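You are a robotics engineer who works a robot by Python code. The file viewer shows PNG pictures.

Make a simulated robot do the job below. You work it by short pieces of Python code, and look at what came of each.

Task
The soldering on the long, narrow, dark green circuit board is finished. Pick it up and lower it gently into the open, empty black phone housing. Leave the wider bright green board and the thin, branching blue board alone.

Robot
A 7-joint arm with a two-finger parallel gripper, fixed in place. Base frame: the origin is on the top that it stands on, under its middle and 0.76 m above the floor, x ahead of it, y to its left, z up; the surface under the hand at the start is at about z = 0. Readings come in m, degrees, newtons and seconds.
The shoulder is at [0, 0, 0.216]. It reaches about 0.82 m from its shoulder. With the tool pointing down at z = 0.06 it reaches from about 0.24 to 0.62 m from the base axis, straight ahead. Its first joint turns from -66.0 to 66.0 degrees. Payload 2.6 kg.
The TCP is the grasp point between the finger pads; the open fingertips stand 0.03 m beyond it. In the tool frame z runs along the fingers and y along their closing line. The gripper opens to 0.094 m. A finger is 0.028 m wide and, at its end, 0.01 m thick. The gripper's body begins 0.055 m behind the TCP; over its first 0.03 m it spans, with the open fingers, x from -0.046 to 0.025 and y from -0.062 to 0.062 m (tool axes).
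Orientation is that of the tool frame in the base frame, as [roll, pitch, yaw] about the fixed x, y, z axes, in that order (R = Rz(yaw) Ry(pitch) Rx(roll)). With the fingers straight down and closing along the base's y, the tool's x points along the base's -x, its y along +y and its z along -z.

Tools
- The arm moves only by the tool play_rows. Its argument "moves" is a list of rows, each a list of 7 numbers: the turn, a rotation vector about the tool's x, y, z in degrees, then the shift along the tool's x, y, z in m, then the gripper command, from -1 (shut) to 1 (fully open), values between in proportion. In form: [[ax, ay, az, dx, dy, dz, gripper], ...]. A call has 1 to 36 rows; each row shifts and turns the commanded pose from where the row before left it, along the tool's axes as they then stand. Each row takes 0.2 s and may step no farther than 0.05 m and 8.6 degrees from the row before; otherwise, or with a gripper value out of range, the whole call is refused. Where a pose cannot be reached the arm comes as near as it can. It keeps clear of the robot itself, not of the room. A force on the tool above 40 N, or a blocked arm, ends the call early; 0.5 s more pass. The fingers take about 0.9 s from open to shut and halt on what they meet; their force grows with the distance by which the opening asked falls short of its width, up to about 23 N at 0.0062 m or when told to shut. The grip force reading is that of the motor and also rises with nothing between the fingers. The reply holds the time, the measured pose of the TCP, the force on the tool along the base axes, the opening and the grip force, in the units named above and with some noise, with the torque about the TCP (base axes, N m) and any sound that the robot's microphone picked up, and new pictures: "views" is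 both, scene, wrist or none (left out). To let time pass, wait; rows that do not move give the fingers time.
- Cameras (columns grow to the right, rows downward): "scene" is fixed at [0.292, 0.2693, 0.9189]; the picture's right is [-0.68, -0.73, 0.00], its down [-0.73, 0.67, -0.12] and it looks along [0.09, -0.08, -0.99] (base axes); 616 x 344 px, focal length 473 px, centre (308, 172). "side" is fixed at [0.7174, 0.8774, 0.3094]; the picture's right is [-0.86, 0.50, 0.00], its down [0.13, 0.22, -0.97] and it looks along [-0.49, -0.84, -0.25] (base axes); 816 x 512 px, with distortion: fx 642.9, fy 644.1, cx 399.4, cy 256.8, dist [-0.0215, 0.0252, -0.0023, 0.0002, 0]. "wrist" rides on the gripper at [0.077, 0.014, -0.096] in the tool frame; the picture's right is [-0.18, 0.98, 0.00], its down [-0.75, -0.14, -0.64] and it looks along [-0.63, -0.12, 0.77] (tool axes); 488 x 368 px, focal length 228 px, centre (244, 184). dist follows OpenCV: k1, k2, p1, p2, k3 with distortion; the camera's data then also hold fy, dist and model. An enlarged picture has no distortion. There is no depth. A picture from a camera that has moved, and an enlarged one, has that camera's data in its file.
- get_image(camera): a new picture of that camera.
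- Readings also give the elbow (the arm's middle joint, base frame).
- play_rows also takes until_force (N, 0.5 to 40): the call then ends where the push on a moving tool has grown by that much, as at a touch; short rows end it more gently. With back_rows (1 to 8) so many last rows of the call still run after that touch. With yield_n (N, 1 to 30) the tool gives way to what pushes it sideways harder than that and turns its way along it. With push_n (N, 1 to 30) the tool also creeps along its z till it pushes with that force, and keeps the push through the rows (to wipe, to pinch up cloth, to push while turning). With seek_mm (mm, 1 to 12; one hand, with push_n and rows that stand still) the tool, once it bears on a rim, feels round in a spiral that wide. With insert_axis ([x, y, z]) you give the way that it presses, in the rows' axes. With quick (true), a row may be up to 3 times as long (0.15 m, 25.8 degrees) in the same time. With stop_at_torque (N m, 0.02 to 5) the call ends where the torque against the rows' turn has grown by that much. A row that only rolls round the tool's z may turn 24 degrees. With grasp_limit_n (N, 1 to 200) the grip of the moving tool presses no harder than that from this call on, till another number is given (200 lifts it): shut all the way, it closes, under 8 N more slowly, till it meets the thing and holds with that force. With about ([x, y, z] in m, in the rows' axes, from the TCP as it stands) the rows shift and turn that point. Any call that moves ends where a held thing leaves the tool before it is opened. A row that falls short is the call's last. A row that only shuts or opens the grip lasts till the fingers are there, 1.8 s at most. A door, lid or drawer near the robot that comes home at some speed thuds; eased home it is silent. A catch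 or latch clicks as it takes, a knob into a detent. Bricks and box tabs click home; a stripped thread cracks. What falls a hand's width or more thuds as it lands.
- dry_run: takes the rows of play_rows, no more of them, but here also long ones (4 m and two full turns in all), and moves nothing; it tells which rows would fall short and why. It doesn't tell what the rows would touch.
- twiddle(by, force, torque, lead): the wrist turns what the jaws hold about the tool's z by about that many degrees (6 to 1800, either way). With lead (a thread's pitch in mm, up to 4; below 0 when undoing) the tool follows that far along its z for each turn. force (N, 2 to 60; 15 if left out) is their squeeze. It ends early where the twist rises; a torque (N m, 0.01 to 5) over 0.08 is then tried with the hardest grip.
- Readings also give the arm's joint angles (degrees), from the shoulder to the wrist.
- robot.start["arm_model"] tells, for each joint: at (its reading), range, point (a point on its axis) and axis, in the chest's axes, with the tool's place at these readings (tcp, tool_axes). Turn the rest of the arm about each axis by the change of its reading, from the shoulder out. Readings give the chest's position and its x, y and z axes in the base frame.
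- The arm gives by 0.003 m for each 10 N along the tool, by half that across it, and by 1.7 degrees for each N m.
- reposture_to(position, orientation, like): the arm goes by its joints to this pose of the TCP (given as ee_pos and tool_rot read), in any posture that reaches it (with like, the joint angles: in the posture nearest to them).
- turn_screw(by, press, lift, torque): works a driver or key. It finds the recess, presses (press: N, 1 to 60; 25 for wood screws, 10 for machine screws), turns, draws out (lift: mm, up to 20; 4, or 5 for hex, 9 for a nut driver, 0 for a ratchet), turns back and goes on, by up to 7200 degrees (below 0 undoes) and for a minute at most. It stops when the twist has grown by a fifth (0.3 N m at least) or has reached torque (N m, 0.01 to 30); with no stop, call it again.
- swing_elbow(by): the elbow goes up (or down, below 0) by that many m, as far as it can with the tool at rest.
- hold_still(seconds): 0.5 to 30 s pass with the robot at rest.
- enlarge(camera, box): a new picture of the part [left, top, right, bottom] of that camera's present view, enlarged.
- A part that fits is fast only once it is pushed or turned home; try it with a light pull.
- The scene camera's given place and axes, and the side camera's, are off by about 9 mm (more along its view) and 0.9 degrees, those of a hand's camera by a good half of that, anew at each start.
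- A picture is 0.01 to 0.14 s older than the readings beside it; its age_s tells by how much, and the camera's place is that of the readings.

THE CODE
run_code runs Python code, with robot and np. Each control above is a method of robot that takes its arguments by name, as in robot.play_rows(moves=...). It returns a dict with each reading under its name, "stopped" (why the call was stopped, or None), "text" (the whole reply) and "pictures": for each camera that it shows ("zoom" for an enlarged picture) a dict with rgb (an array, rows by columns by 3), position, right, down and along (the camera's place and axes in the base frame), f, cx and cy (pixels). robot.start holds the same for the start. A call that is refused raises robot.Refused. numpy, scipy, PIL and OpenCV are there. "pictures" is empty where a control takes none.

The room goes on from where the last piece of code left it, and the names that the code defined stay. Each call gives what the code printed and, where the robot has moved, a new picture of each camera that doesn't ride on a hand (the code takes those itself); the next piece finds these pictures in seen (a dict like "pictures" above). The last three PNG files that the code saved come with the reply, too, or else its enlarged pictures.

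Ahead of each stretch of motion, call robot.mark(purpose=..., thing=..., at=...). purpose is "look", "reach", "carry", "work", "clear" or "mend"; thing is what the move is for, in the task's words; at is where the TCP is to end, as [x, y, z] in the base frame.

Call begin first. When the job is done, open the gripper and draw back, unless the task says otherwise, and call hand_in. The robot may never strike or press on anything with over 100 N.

Request:
begin()

```text
The code runs in /workdir/runs/start0.
clock: 0.0
ee_pos: [0.2703, 0.3402, 0.2408]
tool_rot: [180.0, 0.0, 180.0]
force: [0.6, 0.5, 0.5]
wrist_torque: [0.04, -0.04, 0.02]
gripper_width: 0.0943
grip_force: 0.1
joint angles: [-49.5, 19.2, 2.7, 86.7, -26.8, 88.2, 26.5]
elbow: [0.0841, 0.0961, 0.4986]
chest position: [0.001, -0.0003, 0.2168]
chest axes: [[1.0, 0.0002, 0.0], [-0.0002, 1.0, 0.0], [0.0, 0.0, 1.0]]
at 0 s; pictures: scene, side
```

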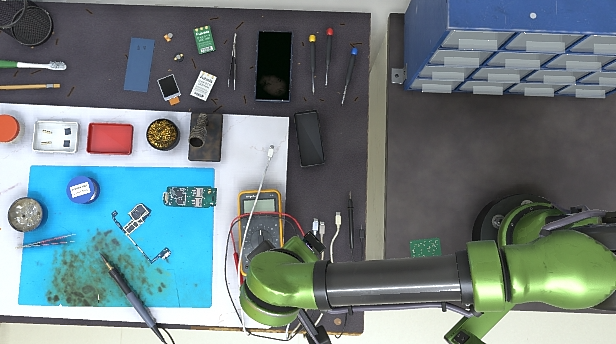

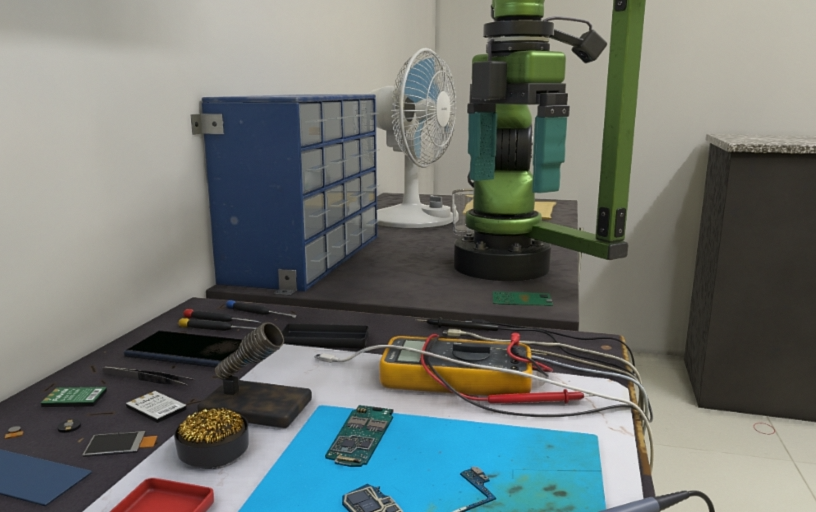

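```python
from PIL import Image
print(robot.start.keys())
print(robot.start['text'])
for k,v in robot.start['pictures'].items():
    print(k,{a:b for a,b in v.items() if a!='rgb'})
print(robot.start['arm_model'])
z1=robot.enlarge(camera='scene',box=[150,170,230,225])
z2=robot.enlarge(camera='scene',box=[270,100,350,175])
z3=robot.enlarge(camera='scene',box=[100,10,400,260])
for i,z in enumerate([z1,z2,z3]):
    p=z['pictures']['zoom']; print({a:b for a,b in p.items() if a!='rgb'},p['rgb'].shape)
    Image.fromarray(p['rgb']).save(f'z{i}.png')
```

```text
dict_keys(['stopped', 'text', 'clock', 'ee_pos', 'tool_rot', 'force', 'wrist_torque', 'gripper_width', 'grip_force', 'joint angles', 'elbow', 'chest position', 'chest axes', 'pictures', 'arm_model'])
clock: 0.0
ee_pos: [0.2703, 0.3402, 0.2408]
tool_rot: [180.0, 0.0, 180.0]
force: [0.6, 0.5, 0.5]
wrist_torque: [0.04, -0.04, 0.02]
gripper_width: 0.0943
grip_force: 0.1
joint angles: [-49.5, 19.2, 2.7, 86.7, -26.8, 88.2, 26.5]
elbow: [0.0841, 0.0961, 0.4986]
chest position: [0.001, -0.0003, 0.2168]
chest axes: [[1.0, 0.0002, 0.0], [-0.0002, 1.0, 0.0], [0.0, 0.0, 1.0]]
scene {'position': array([0.292 , 0.2693, 0.9189]), 'right': array([-0.6783, -0.7348,  0.    ]), 'down': array([-0.7293,  0.6732, -0.1225]), 'along': array([ 0.09  , -0.0831, -0.9925]), 'f': 472.6, 'cx': 308.0, 'cy': 172.0, 'age_s': 0.034}
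wrist {'position': array([0.1924, 0.3541, 0.3371]), 'right': array([0.1838, 0.983 , 0.    ]), 'down': array([ 0.7543, -0.141 ,  0.6411]), 'along': array([ 0.6302, -0.1178, -0.7675]), 'f': 227.8, 'cx': 244.0, 'cy': 184.0, 'age_s': 0.033}
side {'position': array([0.7174, 0.8774, 0.3094]), 'right': array([-0.8641,  0.5034,  0.    ]), 'down': array([ 0.1277,  0.2192, -0.9673]), 'along': array([-0.4869, -0.8358, -0.2537]), 'f': 642.9, 'cx': 399.4, 'cy': 256.8, 'fy': 644.1, 'dist': array([-0.0215,  0.0252, -0.0023,  0.0002,  0.    ]), 'model': 'radial', 'age_s': 0.081}
{'at': [-49.5, 19.22, 2.72, 86.69, -26.8, 88.16, 26.46], 'range': [[-64.0, 64.0], [-84.0, 118.0], [-147.0, 147.0], [2.0, 147.0], [-164.0, 164.0], [-164.0, 164.0], [-172.0, 172.0]], 'point': [[0.0, 0.0, -0.116], [0.0, 0.0, 0.0], [0.0199, 0.0233, 0.0878], [0.0823, 0.0984, 0.2836], [0.1456, 0.1796, 0.2832], [0.2696, 0.3401, 0.2254], [0.2696, 0.3401, 0.1604]], 'axis': [[0.0, 0.0, -1.0], [-0.7604, 0.6495, 0.0], [0.2138, 0.2503, 0.9442], [-0.7886, 0.6148, 0.0156], [0.588, 0.7612, -0.2738], [-0.3858, 0.7752, -0.5003], [0.0007, 0.0002, -1.0]], 'slides': [False, False, False, False, False, False, False], 'tcp': [0.2697, 0.3401, 0.0254], 'tool_axes': [[-1.0, -0.0003, -0.0007], [-0.0003, 1.0, 0.0002], [0.0007, 0.0002, -1.0]]}
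{'position': array([0.292 , 0.2693, 0.9189]), 'right': array([-0.6783, -0.7348,  0.    ]), 'down': array([-0.7293,  0.6732, -0.1225]), 'along': array([ 0.09  , -0.0831, -0.9925]), 'f': 2955.7, 'cx': 1046.0, 'cy': 12.5, 'age_s': 0.034} (344, 616, 3)
{'position': array([0.292 , 0.2693, 0.9189]), 'right': array([-0.6783, -0.7348,  0.    ]), 'down': array([-0.7293,  0.6732, -0.1225]), 'along': array([ 0.09  , -0.0831, -0.9925]), 'f': 2167.5, 'cx': 298.8, 'cy': 330.2, 'age_s': 0.034} (344, 616, 3)
{'position': array([0.292 , 0.2693, 0.9189]), 'right': array([-0.6783, -0.7348,  0.    ]), 'down': array([-0.7293,  0.6732, -0.1225]), 'along': array([ 0.09  , -0.0831, -0.9925]), 'f': 650.3, 'cx': 387.8, 'cy': 222.9, 'age_s': 0.034} (344, 616, 3)
at 0 s; pictures: z0.png, z1.png, z2.png
```

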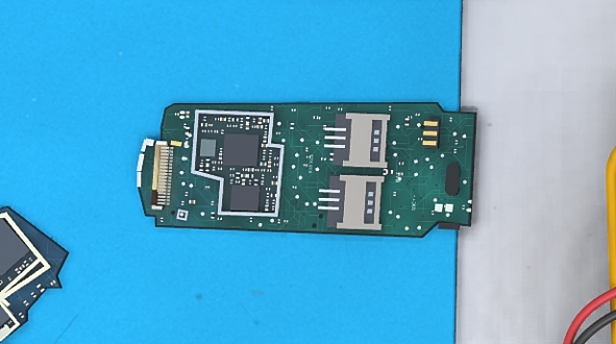

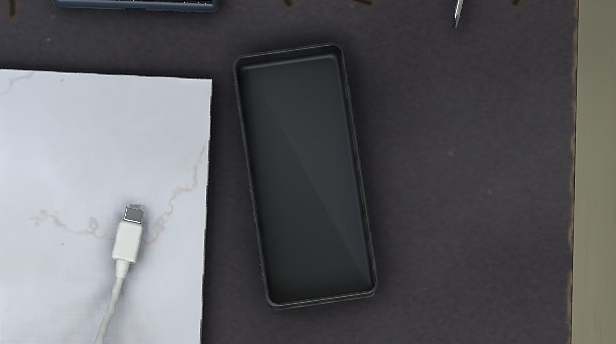

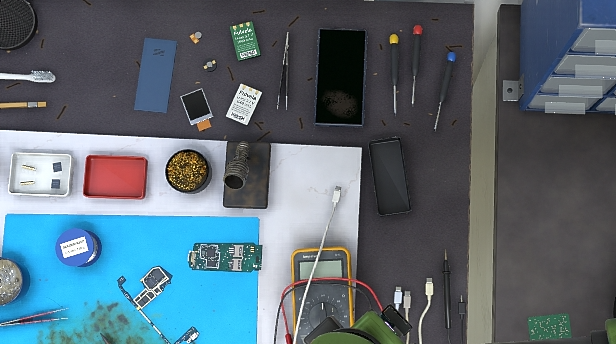

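```python
s1=robot.enlarge(camera='side',box=[300,395,430,476])
s2=robot.enlarge(camera='side',box=[265,295,395,376])
w0=robot.get_image(camera='wrist')
for i,z in enumerate([s1,s2]):
    p=z['pictures']['zoom']; print({a:b for a,b in p.items() if a!='rgb'},p['rgb'].shape)
    Image.fromarray(p['rgb']).save(f's{i}.png')
Image.fromarray(w0['pictures']['wrist']['rgb']).resize((976,736),Image.LANCZOS).save('w0.png')
```

```text
{'position': array([0.7174, 0.8774, 0.3094]), 'right': array([-0.8641,  0.5034,  0.    ]), 'down': array([ 0.1277,  0.2192, -0.9673]), 'along': array([-0.4869, -0.8358, -0.2537]), 'f': 4019.1, 'cx': 624.1, 'cy': -864.9, 'age_s': 0.081} (510, 816, 3)
{'position': array([0.7174, 0.8774, 0.3094]), 'right': array([-0.8641,  0.5034,  0.    ]), 'down': array([ 0.1277,  0.2192, -0.9673]), 'along': array([-0.4869, -0.8358, -0.2537]), 'f': 4024.7, 'cx': 843.7, 'cy': -238.3, 'age_s': 0.081} (510, 816, 3)
at 0 s; pictures: s0.png, s1.png, w0.png
```

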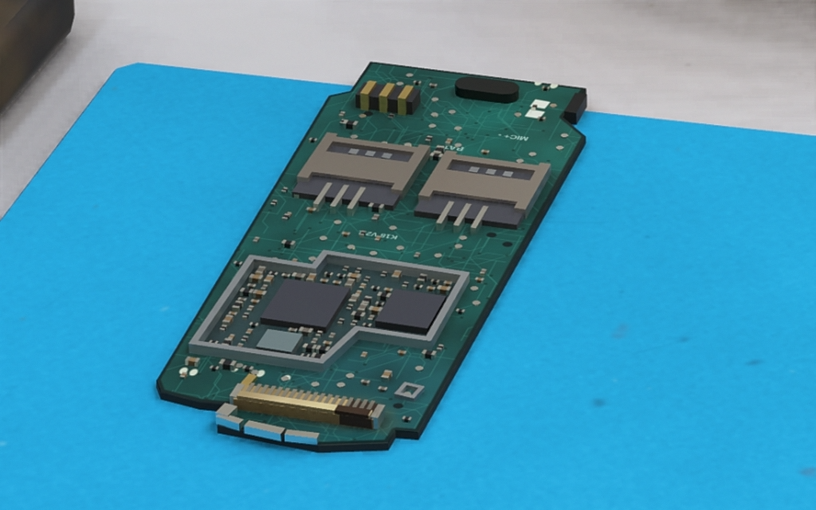

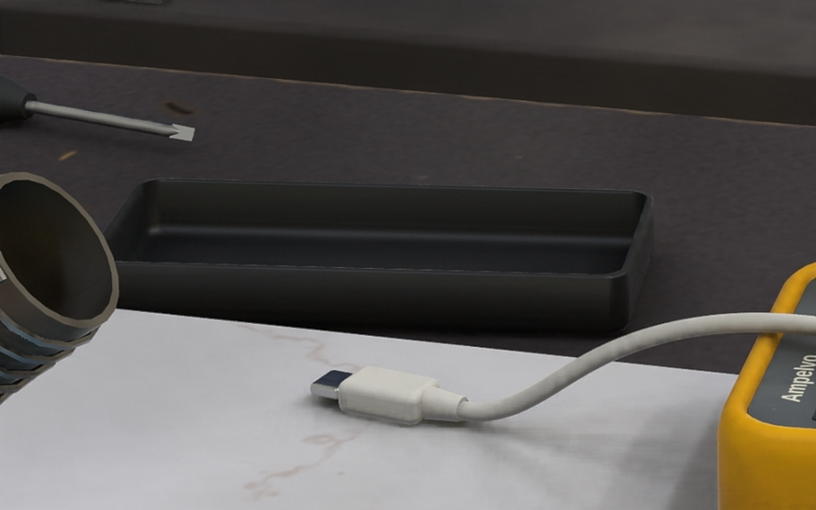

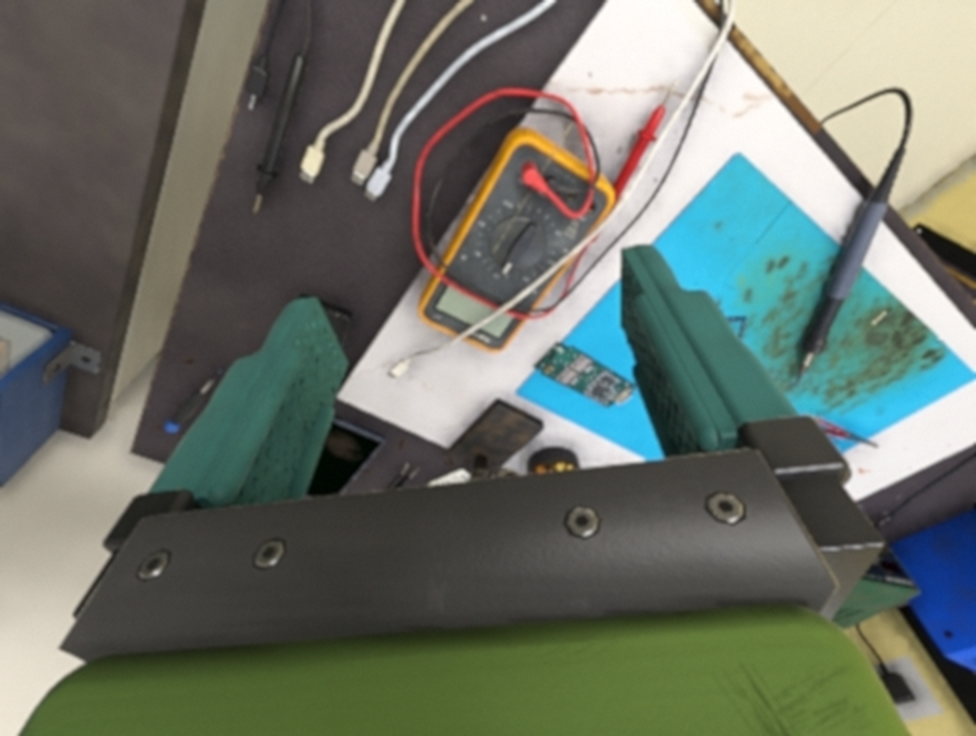

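```python
def ray(p,u,v):
    d=p['along']+p['right']*(u-p['cx'])/p['f']+p['down']*(v-p['cy'])/p.get('fy',p['f'])
    return np.array(p['position']),d/np.linalg.norm(d)
def onz(p,u,v,z):
    o,d=ray(p,u,v); return o+d*(z-o[2])/d[2]
def tri(*rs):
    A=np.zeros((3,3));b=np.zeros(3)
    for o,d in rs:
        M=np.eye(3)-np.outer(d,d);A+=M;b+=M@o
    x=np.linalg.solve(A,b)
    return x,[np.linalg.norm(np.cross(x-o,d)) for o,d in rs]
def proj(p,X):
    d=np.array(X)-p['position'];z=d@p['along']
    return np.array([p['cx']+p['f']*(d@p['right'])/z,p['cy']+p.get('fy',p['f'])*(d@p['down'])/z])
np.set_printoptions(precision=4,suppress=True)
Z1=z1['pictures']['zoom'];Z2=z2['pictures']['zoom'];S1=s1['pictures']['zoom'];S2=s2['pictures']['zoom']
for n,a,b in [('b end1',(476,112),(371,63)),('b sh1',(437,102),(329,97)),('b sh2',(424,237),(586,137)),('b c',(156,226),(419,433)),('b d',(170,103),(157,380)),('pad',(449,207),(541,104))]:
    print(n,tri(ray(Z1,*a),ray(S1,*b)))
for n,a,b in [('h1',(341,46),(150,180)),('h2',(376,291),(650,194)),('h3',(271,306),(620,277))]:
    print(n,tri(ray(Z2,*a),ray(S2,*b)))
f1=robot.enlarge(camera='side',box=[440,80,600,200])
Image.fromarray(f1['pictures']['zoom']['rgb']).save('f1.png')
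f2=robot.enlarge(camera='wrist',box=[250,150,330,210])
Image.fromarray(f2['pictures']['zoom']['rgb']).save('f2.png')
f3=robot.enlarge(camera='wrist',box=[60,100,400,270])
Image.fromarray(f3['pictures']['zoom']['rgb']).save('f3.png')
```

```text
b end1 (array([0.4651, 0.3479, 0.0036]), [np.float64(0.008093480695886552), np.float64(0.008093480695886508)])
b sh1 (array([0.4757, 0.3546, 0.0036]), [np.float64(0.007969507764096247), np.float64(0.007969507764096188)])
b sh2 (array([0.4471, 0.3857, 0.0032]), [np.float64(0.00813989908969219), np.float64(0.008139899089692239)])
b c (array([0.5061, 0.444 , 0.0029]), [np.float64(0.007870467253375566), np.float64(0.007870467253375339)])
b d (array([0.5317, 0.4154, 0.0038]), [np.float64(0.007773798264196695), np.float64(0.00777379826419667)])
pad (array([0.4486, 0.3738, 0.0038]), [np.float64(0.00825928472905017), np.float64(0.008259284729050142)])
h1 (array([0.4454, 0.0996, 0.0065]), [np.float64(0.008387400068134876), np.float64(0.008387400068134963)])
h2 (array([0.3575, 0.1617, 0.0063]), [np.float64(0.008424356456545353), np.float64(0.008424356456545259)])
h3 (array([0.3833, 0.1986, 0.0057]), [np.float64(0.008182973059732345), np.float64(0.008182973059732278)])
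at 0 s; pictures: f1.png, f2.png, f3.png
```

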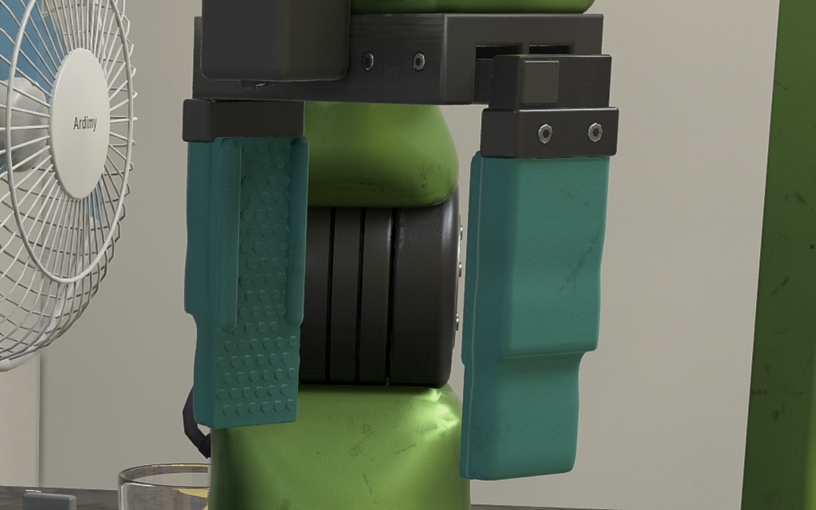

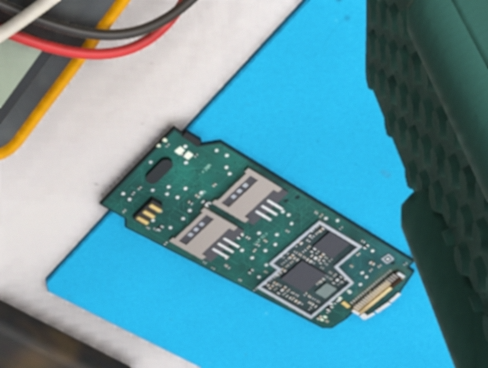

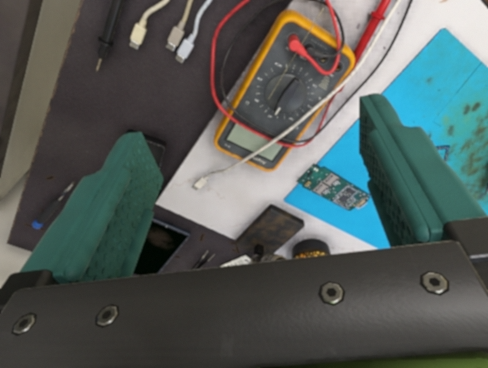

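```python
import cv2
from PIL import ImageDraw
def show(p,name,scale=2,gamma=1.0,box=None,grid=50,pts=None):
    a=p['rgb'].astype(float)/255
    a=(np.clip(a,0,1)**gamma*255).astype(np.uint8)
    im=Image.fromarray(a)
    if box is None: box=(0,0,im.width,im.height)
    im=im.crop(box); im=im.resize((int(im.width*scale),int(im.height*scale)),Image.BICUBIC)
    d=ImageDraw.Draw(im)
    if grid:
        for x in range((box[0]//grid+1)*grid,box[2],grid):
            X=(x-box[0])*scale; d.line([(X,0),(X,8)],fill=(255,255,0)); d.text((X+2,8),str(x),fill=(255,255,0))
        for y in range((box[1]//grid+1)*grid,box[3],grid):
            Y=(y-box[1])*scale; d.line([(0,Y),(8,Y)],fill=(255,255,0)); d.text((10,Y-5),str(y),fill=(255,255,0))
    if pts is not None:
        for q in pts:
            X=(q[0]-box[0])*scale;Y=(q[1]-box[1])*scale
            d.ellipse([X-2,Y-2,X+2,Y+2],outline=(255,0,0))
    im.save(name)
def zoom(cam,box,n=1):
    ps=[robot.enlarge(camera=cam,box=box)['pictures']['zoom'] for _ in range(n)]
    p=dict(ps[0]); p['rgb']=np.mean([q['rgb'] for q in ps],axis=0).astype(np.uint8); return p
ZH=zoom('scene',[258,109,363,168],4)
ZB=zoom('scene',[140,170,238,225],4)
print(ZH['f'],ZH['cx'],ZH['cy'],ZB['f'],ZB['cx'],ZB['cy'])
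show(ZH,'a.png',3,0.6,box=(150,0,470,344))
show(ZB,'b.png',3,1,box=(120,70,500,270))
```

```text
2755.3 293.4 367.3 2955.7 1052.3 12.5
at 0 s; pictures: a.png, b.png
```

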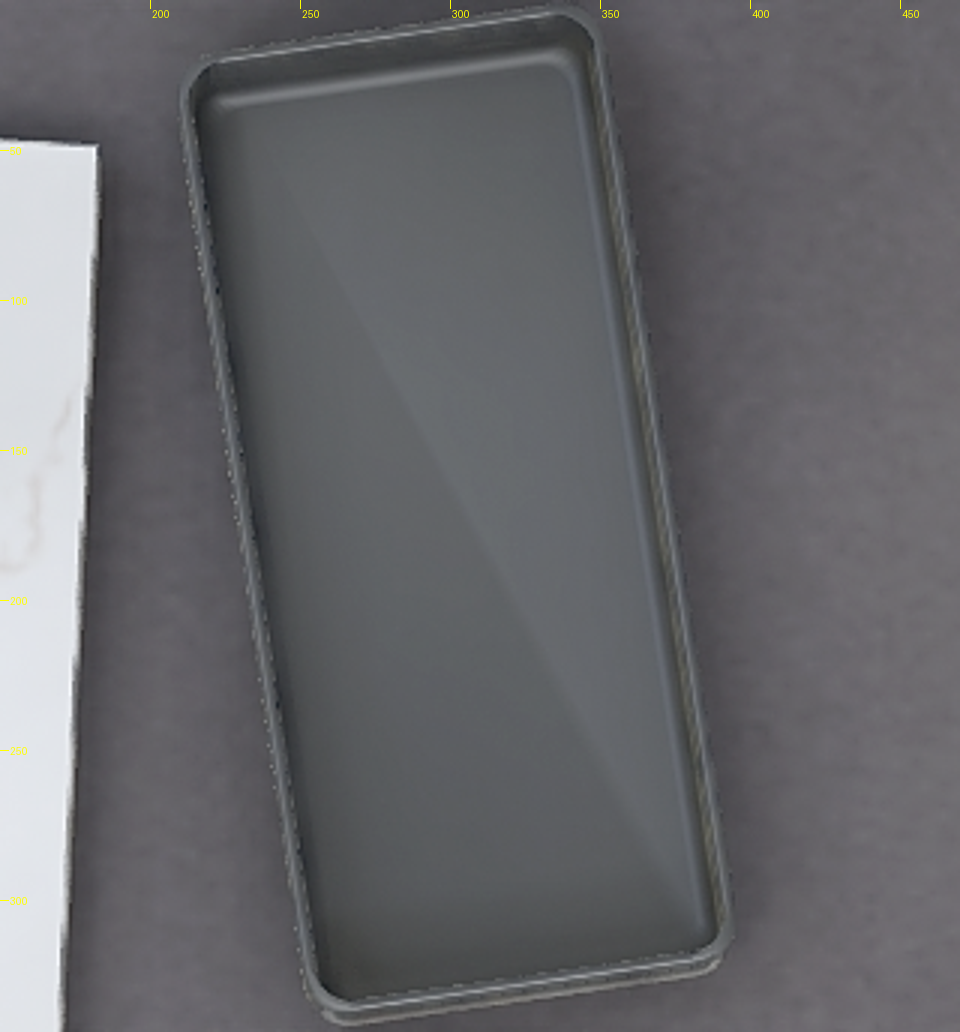

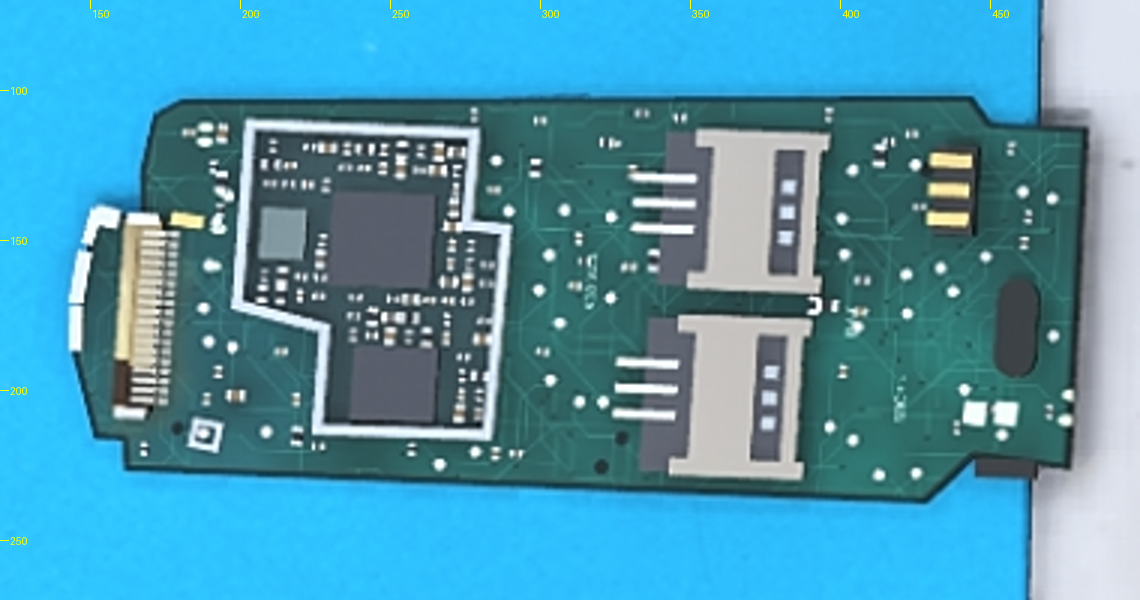

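```python
import time
SZ={'scene':(616,344),'side':(816,512),'wrist':(488,368)}
def mosaic(cam,box,k):
    base=robot.get_image(camera=cam); b=base['pictures'][cam]
    W,H=SZ[cam]; tw,th=W/k,H/k
    l,t,r,bt=box
    out=dict(position=b['position'],right=b['right'],down=b['down'],along=b['along'],f=b['f']*k,cx=(b['cx']-l)*k,cy=(b['cy']-t)*k)
    OW,OH=int((r-l)*k),int((bt-t)*k)
    acc=np.zeros((OH,OW,3));wt=np.zeros((OH,OW))
    nx=max(1,int(np.ceil((r-l-4)/(tw-4))));ny=max(1,int(np.ceil((bt-t-4)/(th-4))))
    for x in np.linspace(l,max(l,r-tw),nx):
        for y in np.linspace(t,max(t,bt-th),ny):
            x0,y0=int(round(x)),int(round(y))
            p=robot.enlarge(camera=cam,box=[x0,y0,min(W,x0+int(np.ceil(tw))),min(H,y0+int(np.ceil(th)))])['pictures']['zoom']
            s=out['f']/p['f']
            M=np.array([[s,0,out['cx']-s*p['cx']+0.5*s-0.5],[0,s,out['cy']-s*p['cy']+0.5*s-0.5]])
            acc+=cv2.warpAffine(p['rgb'].astype(np.float32),M,(OW,OH),flags=cv2.INTER_LINEAR)
            wt+=cv2.warpAffine(np.ones(p['rgb'].shape[:2],np.float32),M,(OW,OH),flags=cv2.INTER_LINEAR)
    out['rgb']=np.clip(acc/np.maximum(wt,1e-3)[...,None],0,255).astype(np.uint8)
    out['cam']=cam; out['read']={a:v for a,v in base.items() if a!='pictures'}
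    return out
t=time.time()
MW0=mosaic('wrist',[100,20,488,250],4); print(time.time()-t)
MS=mosaic('scene',[0,90,380,330],4); print(time.time()-t)
MD=mosaic('side',[200,290,660,512],4); print(time.time()-t)
print(MW0['read'])
show(MW0,'a.png',1,grid=100);show(MS,'b.png',1,grid=100);show(MD,'c.png',1,grid=100)
```

```text
11.115440368652344
22.000967502593994
34.78572750091553
{'stopped': None, 'text': 'taken', 'taken': ''}
at 0 s; pictures: a.png, b.png, c.png
```

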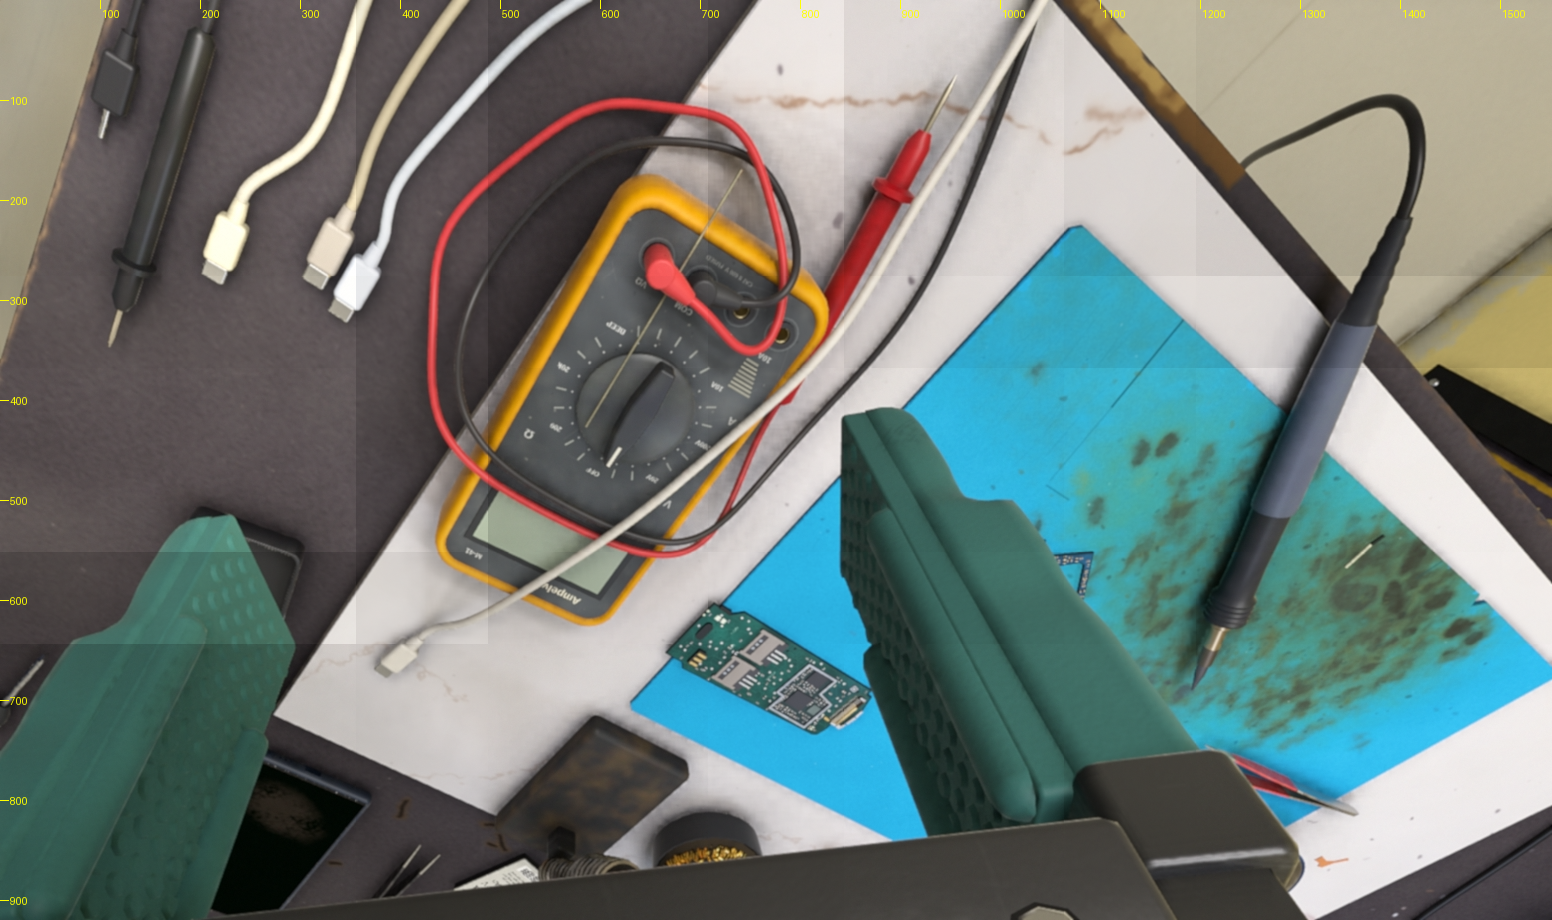

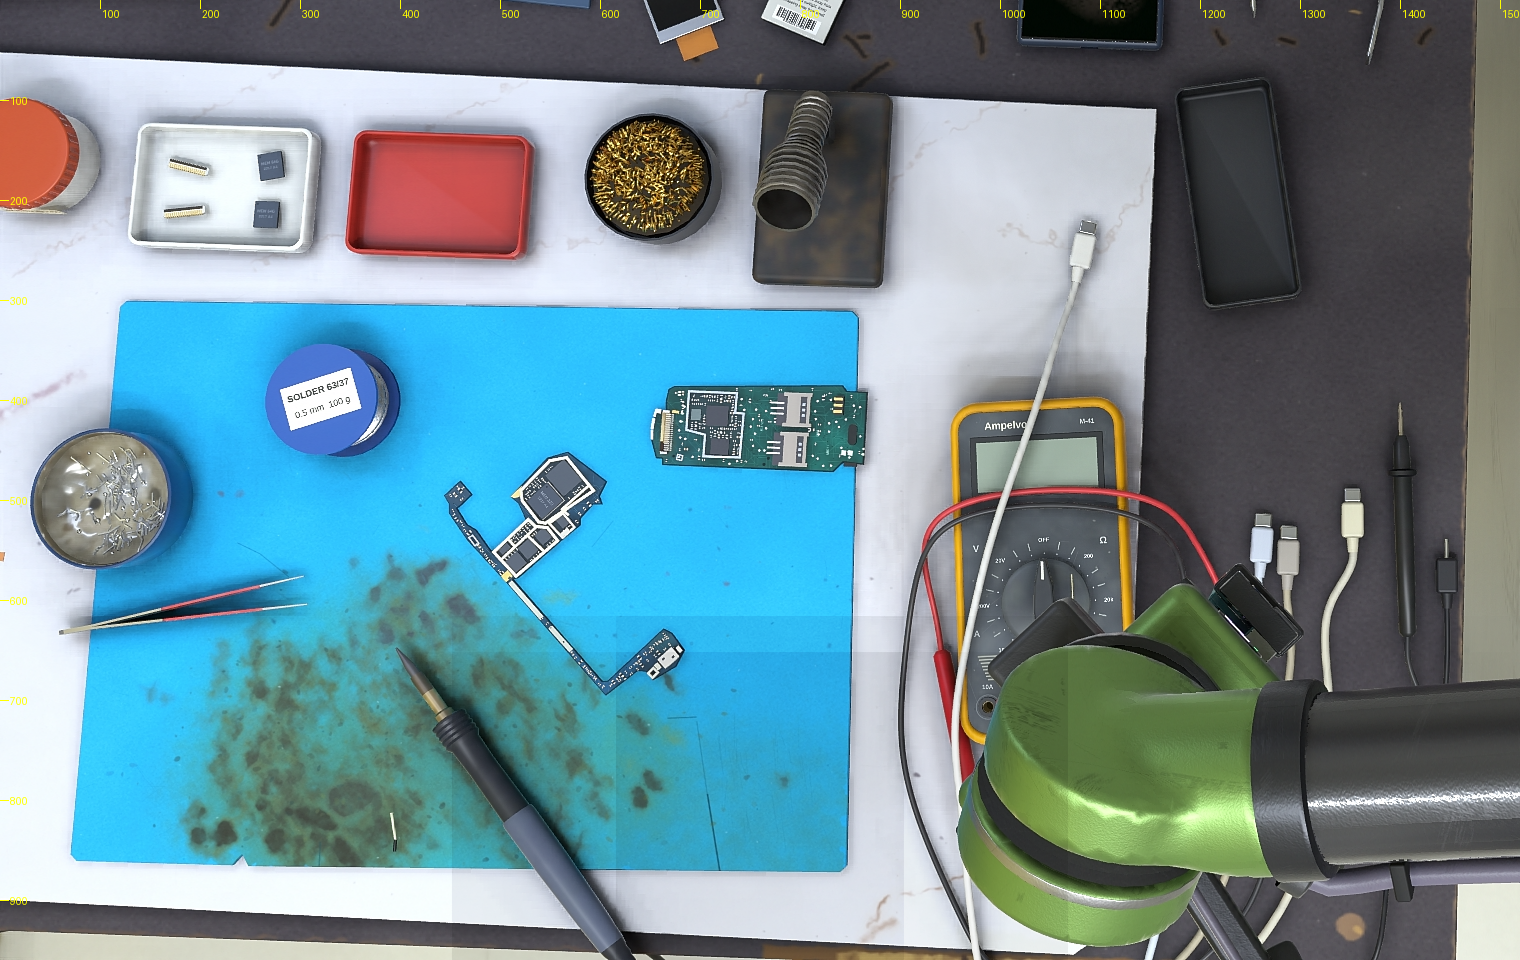

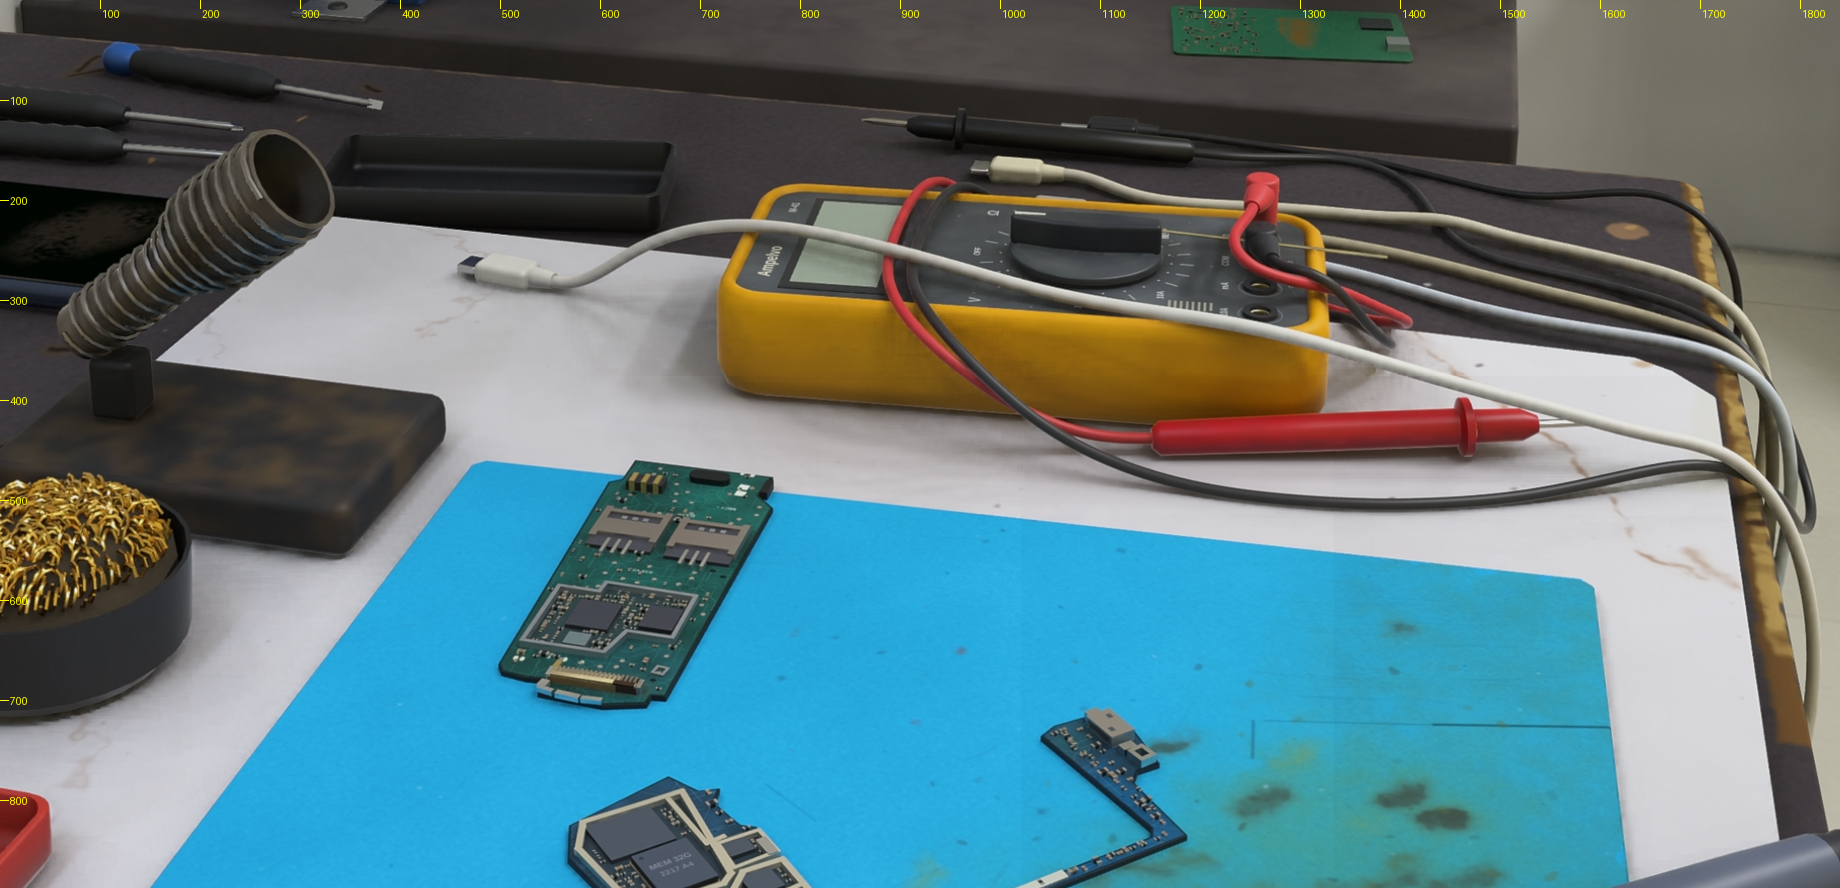

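```python
from scipy.spatial.transform import Rotation as Ro
from scipy.optimize import least_squares
def Rof(rpy): return Ro.from_euler('xyz',rpy,degrees=True).as_matrix()
def camR(p):
    M=np.stack([p['right'],p['down'],p['along']],1); u,_,vt=np.linalg.svd(M); return u@vt
def corr(p,c):
    R=camR(p); q=dict(p); q['position']=p['position']+R@c[:3]
    R2=R@Ro.from_rotvec(c[3:]).as_matrix(); q['right'],q['down'],q['along']=R2.T; return q
F1=dict(f1['pictures']['zoom'],cam='side')
P0=np.array(robot.start['ee_pos']);R0=Rof(robot.start['tool_rot'])
V={'W':MW0,'S':MS,'D':MD,'F1':F1,'ZB':dict(ZB,cam='scene'),'ZH':dict(ZH,cam='scene'),'S1':dict(S1,cam='side'),'S2':dict(S2,cam='side')}
obs={
'mA':{'W':(1037,371),'S':(783,780),'D':(1402,628)},
'mB':{'W':(1141,451),'S':(653,779),'D':(1402,796)},
'mC':{'W':(1166,445),'S':(640,796),'D':(1443,818)},
'mD':{'W':(1183,320),'S':(720,870),'D':(1610,727)},
'mE':{'W':(1112,406),'S':(708,795),'D':(1433,724)},
'mF':{'W':(629,705),'S':(859,311),'D':(477,460)},
'mG':{'W':(1076,221),'S':(847,872),'D':(1593,580)},
'mH':{'W':(1463,627),'S':(226,832)},
'bend1':{'W':(667,651),'S':(868,392),'D':(636,461)},
'probe':{'W':(111,346),'S':(1400,403),'D':(862,120)},
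'usb1':{'W':(213,280),'S':(1353,488),'D':(976,164)},
'usb2':{'W':(381,673),'S':(1089,221),'D':(464,262)},
'sheet':{'W':(275,716),'S':(1157,109)},
'iron':{'W':(1193,690),'S':(397,648)},
'knob':{'W':(610,465),'S':(1042,561),'D':(1015,213)},
'jack':{'W':(781,334),'S':(988,707),'D':(1259,313)},
'sd':{'W':(41,661),'S':(1369,62),'D':(381,104)},
'wire':{'W':(1346,568),'S':(391,813)},
}
known=[('F1',(256,425),P0+R0@[0,-0.047,0.03],0.0007),('F1',(526,477),P0+R0@[0,0.057,0.03],0.0007),
('W',(232,515),P0+R0@[0.013,-0.047,0.03],0.001),('W',(295,640),P0+R0@[-0.013,-0.047,0.03],0.001),
('W',(843,416),P0+R0@[0.013,0.047,0.03],0.001),('W',(841,575),P0+R0@[-0.013,0.047,0.03],0.001)]
CI={'scene':0,'side':1,'wrist':2}
def BA(verbose=True):
    names=list(obs)
    X0=np.array([tri(*[ray(V[v],*uv) for v,uv in obs[n].items()])[0] for n in names])
    def res(x,det=False):
        C=x[:18].reshape(3,6);zm=x[18];X=x[19:].reshape(-1,3)
        Vc={k:corr(p,C[CI[p['cam']]]) for k,p in V.items()}
        r=[];D={}
        for n,Xi in zip(names,X):
            for v,uv in obs[n].items():
                e=proj(Vc[v],Xi)-uv; r+=list(e/1.2); D[(n,v)]=e
            if n[0]=='m': r.append((Xi[2]-zm)/0.0002)
        for i,(v,uv,Xk,s) in enumerate(known):
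            e=proj(Vc[v],Xk)-uv; e=e/Vc[v]['f']*((Xk-Vc[v]['position'])@Vc[v]['along']); r+=list(e/s); D[('k',i)]=e*1000
        for i,k in enumerate([1,1,0.55]):
            r+=list(C[i,:3]/(np.array([0.005,0.005,0.008])*k))+list(C[i,3:]/(np.radians(0.55)*k))
        return (Vc,dict(zip(names,X)),zm,C,D) if det else np.array(r)
    s=least_squares(res,np.r_[np.zeros(19),X0.ravel()],loss='soft_l1',f_scale=2,x_scale=0.001)
    o=res(s.x,True)
    cov=np.linalg.inv(s.jac.T@s.jac);sd=np.sqrt(np.diag(cov))
    if verbose:
        print('cost',s.cost,'zmat',o[2],sd[18]);print(o[3][:,:3],np.degrees(o[3][:,3:]))
        for i,n in enumerate(names): print(n,o[1][n],sd[19+3*i:22+3*i],[ (v,np.round(o[4][(n,v)],1).tolist()) for v in obs[n]])
        print([np.round(o[4][('k',i)],1) for i in range(len(known))])
    return o
Vc,PT,zm,C,D=BA()
```

```text
cost 29.035423689322364 zmat 0.009209843542831532 0.0015639031200335737
[[ 0.001   0.004   0.0042]
 [-0.0015  0.0028  0.0069]
 [ 0.0044 -0.0004 -0.0007]] [[-0.6447 -0.3323  0.2985]
 [ 0.5231 -0.1658  0.1689]
 [ 0.3632  0.5662 -0.2424]]
mA [0.3542 0.5057 0.0093] [0.0012 0.0013 0.0016] [('W', [0.2, -0.6]), ('S', [0.6, 0.0]), ('D', [-0.4, 0.8])]
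mB [0.3961 0.5509 0.0091] [0.0014 0.0016 0.0016] [('W', [-0.4, 1.0]), ('S', [-0.3, 1.2]), ('D', [0.1, -0.4])]
mC [0.3946 0.5602 0.0092] [0.0015 0.0016 0.0016] [('W', [0.5, -0.4]), ('S', [-0.0, 0.5]), ('D', [-0.5, -0.1])]
mD [0.3439 0.5548 0.0092] [0.0013 0.0016 0.0016] [('W', [0.2, -0.5]), ('S', [-0.3, -0.6]), ('D', [-0.1, -0.0])]
mE [0.3738 0.536  0.0092] [0.0013 0.0015 0.0016] [('W', [0.1, -0.2]), ('S', [-0.1, -1.4]), ('D', [0.4, -0.0])]
mF [0.4954 0.3324 0.0092] [0.0017 0.0012 0.0016] [('W', [-1.1, 1.6]), ('S', [0.1, 1.1]), ('D', [0.1, 0.5])]
mG [0.3027 0.5116 0.0091] [0.0011 0.0013 0.0016] [('W', [1.1, -0.3]), ('S', [0.1, -1.0]), ('D', [-0.2, -0.5])]
mH [0.5144 0.7144 0.0092] [0.0024 0.0028 0.0016] [('W', [-2.1, -0.1]), ('S', [-0.9, 2.0])]
bend1 [0.4631 0.355  0.0106] [0.0015 0.0011 0.0016] [('W', [-0.3, 0.7]), ('S', [0.2, 0.5]), ('D', [0.1, 0.2])]
probe [0.2856 0.1717 0.0092] [0.001  0.0014 0.0016] [('W', [-0.6, 1.2]), ('S', [0.0, -0.2]), ('D', [1.2, 0.6])]
usb1 [0.2706 0.2167 0.0055] [0.0009 0.0012 0.0016] [('W', [-0.3, -0.4]), ('S', [-0.4, 2.1]), ('D', [-1.5, -0.1])]
usb2 [0.4517 0.2212 0.0116] [0.0015 0.0014 0.0016] [('W', [0.0, 0.9]), ('S', [0.6, 0.4]), ('D', [0.1, 0.3])]
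sheet [0.471  0.1596 0.0083] [0.0018 0.0017 0.0022] [('W', [-0.7, -0.3]), ('S', [-0.8, 0.1])]
iron [0.5227 0.5956 0.0195] [0.0023 0.0022 0.0021] [('W', [0.5, -0.2]), ('S', [0.2, -0.6])]
knob [0.3445 0.345  0.0477] [0.0009 0.0008 0.0013] [('W', [-0.6, 0.3]), ('S', [-0.4, 0.3]), ('D', [0.2, 0.1])]
jack [0.3131 0.408  0.036 ] [0.0008 0.0008 0.0014] [('W', [0.4, 0.3]), ('S', [0.6, -0.8]), ('D', [0.5, 0.1])]
sd [0.4176 0.0667 0.0075] [0.0016 0.0022 0.0017] [('W', [1.9, -2.4]), ('S', [0.5, -1.4]), ('D', [-0.2, -1.3])]
wire [0.4687 0.65   0.0106] [0.0021 0.0024 0.0022] [('W', [0.9, -0.5]), ('S', [0.2, -1.4])]
[array([-0.3,  0.1]), array([ 0.5, -0.6]), array([1.2, 0.2]), array([0.7, 0.3]), array([-0.8,  0.4]), array([-0.7, -2. ])]
at 0 s; pictures: none, as the robot has not moved
```

```python
SB=dict(zoom('side',[293,393,429,478],3),cam='side'); SH=dict(zoom('side',[255,292,391,377],3),cam='side')
V['SB']=SB;V['SH']=SH
show(SB,'a.png',3,0.75,box=(160,50,640,470))
show(SH,'b.png',2.5,0.55,box=(130,160,730,370))
```

```text
at 0 s; pictures: a.png, b.png
```

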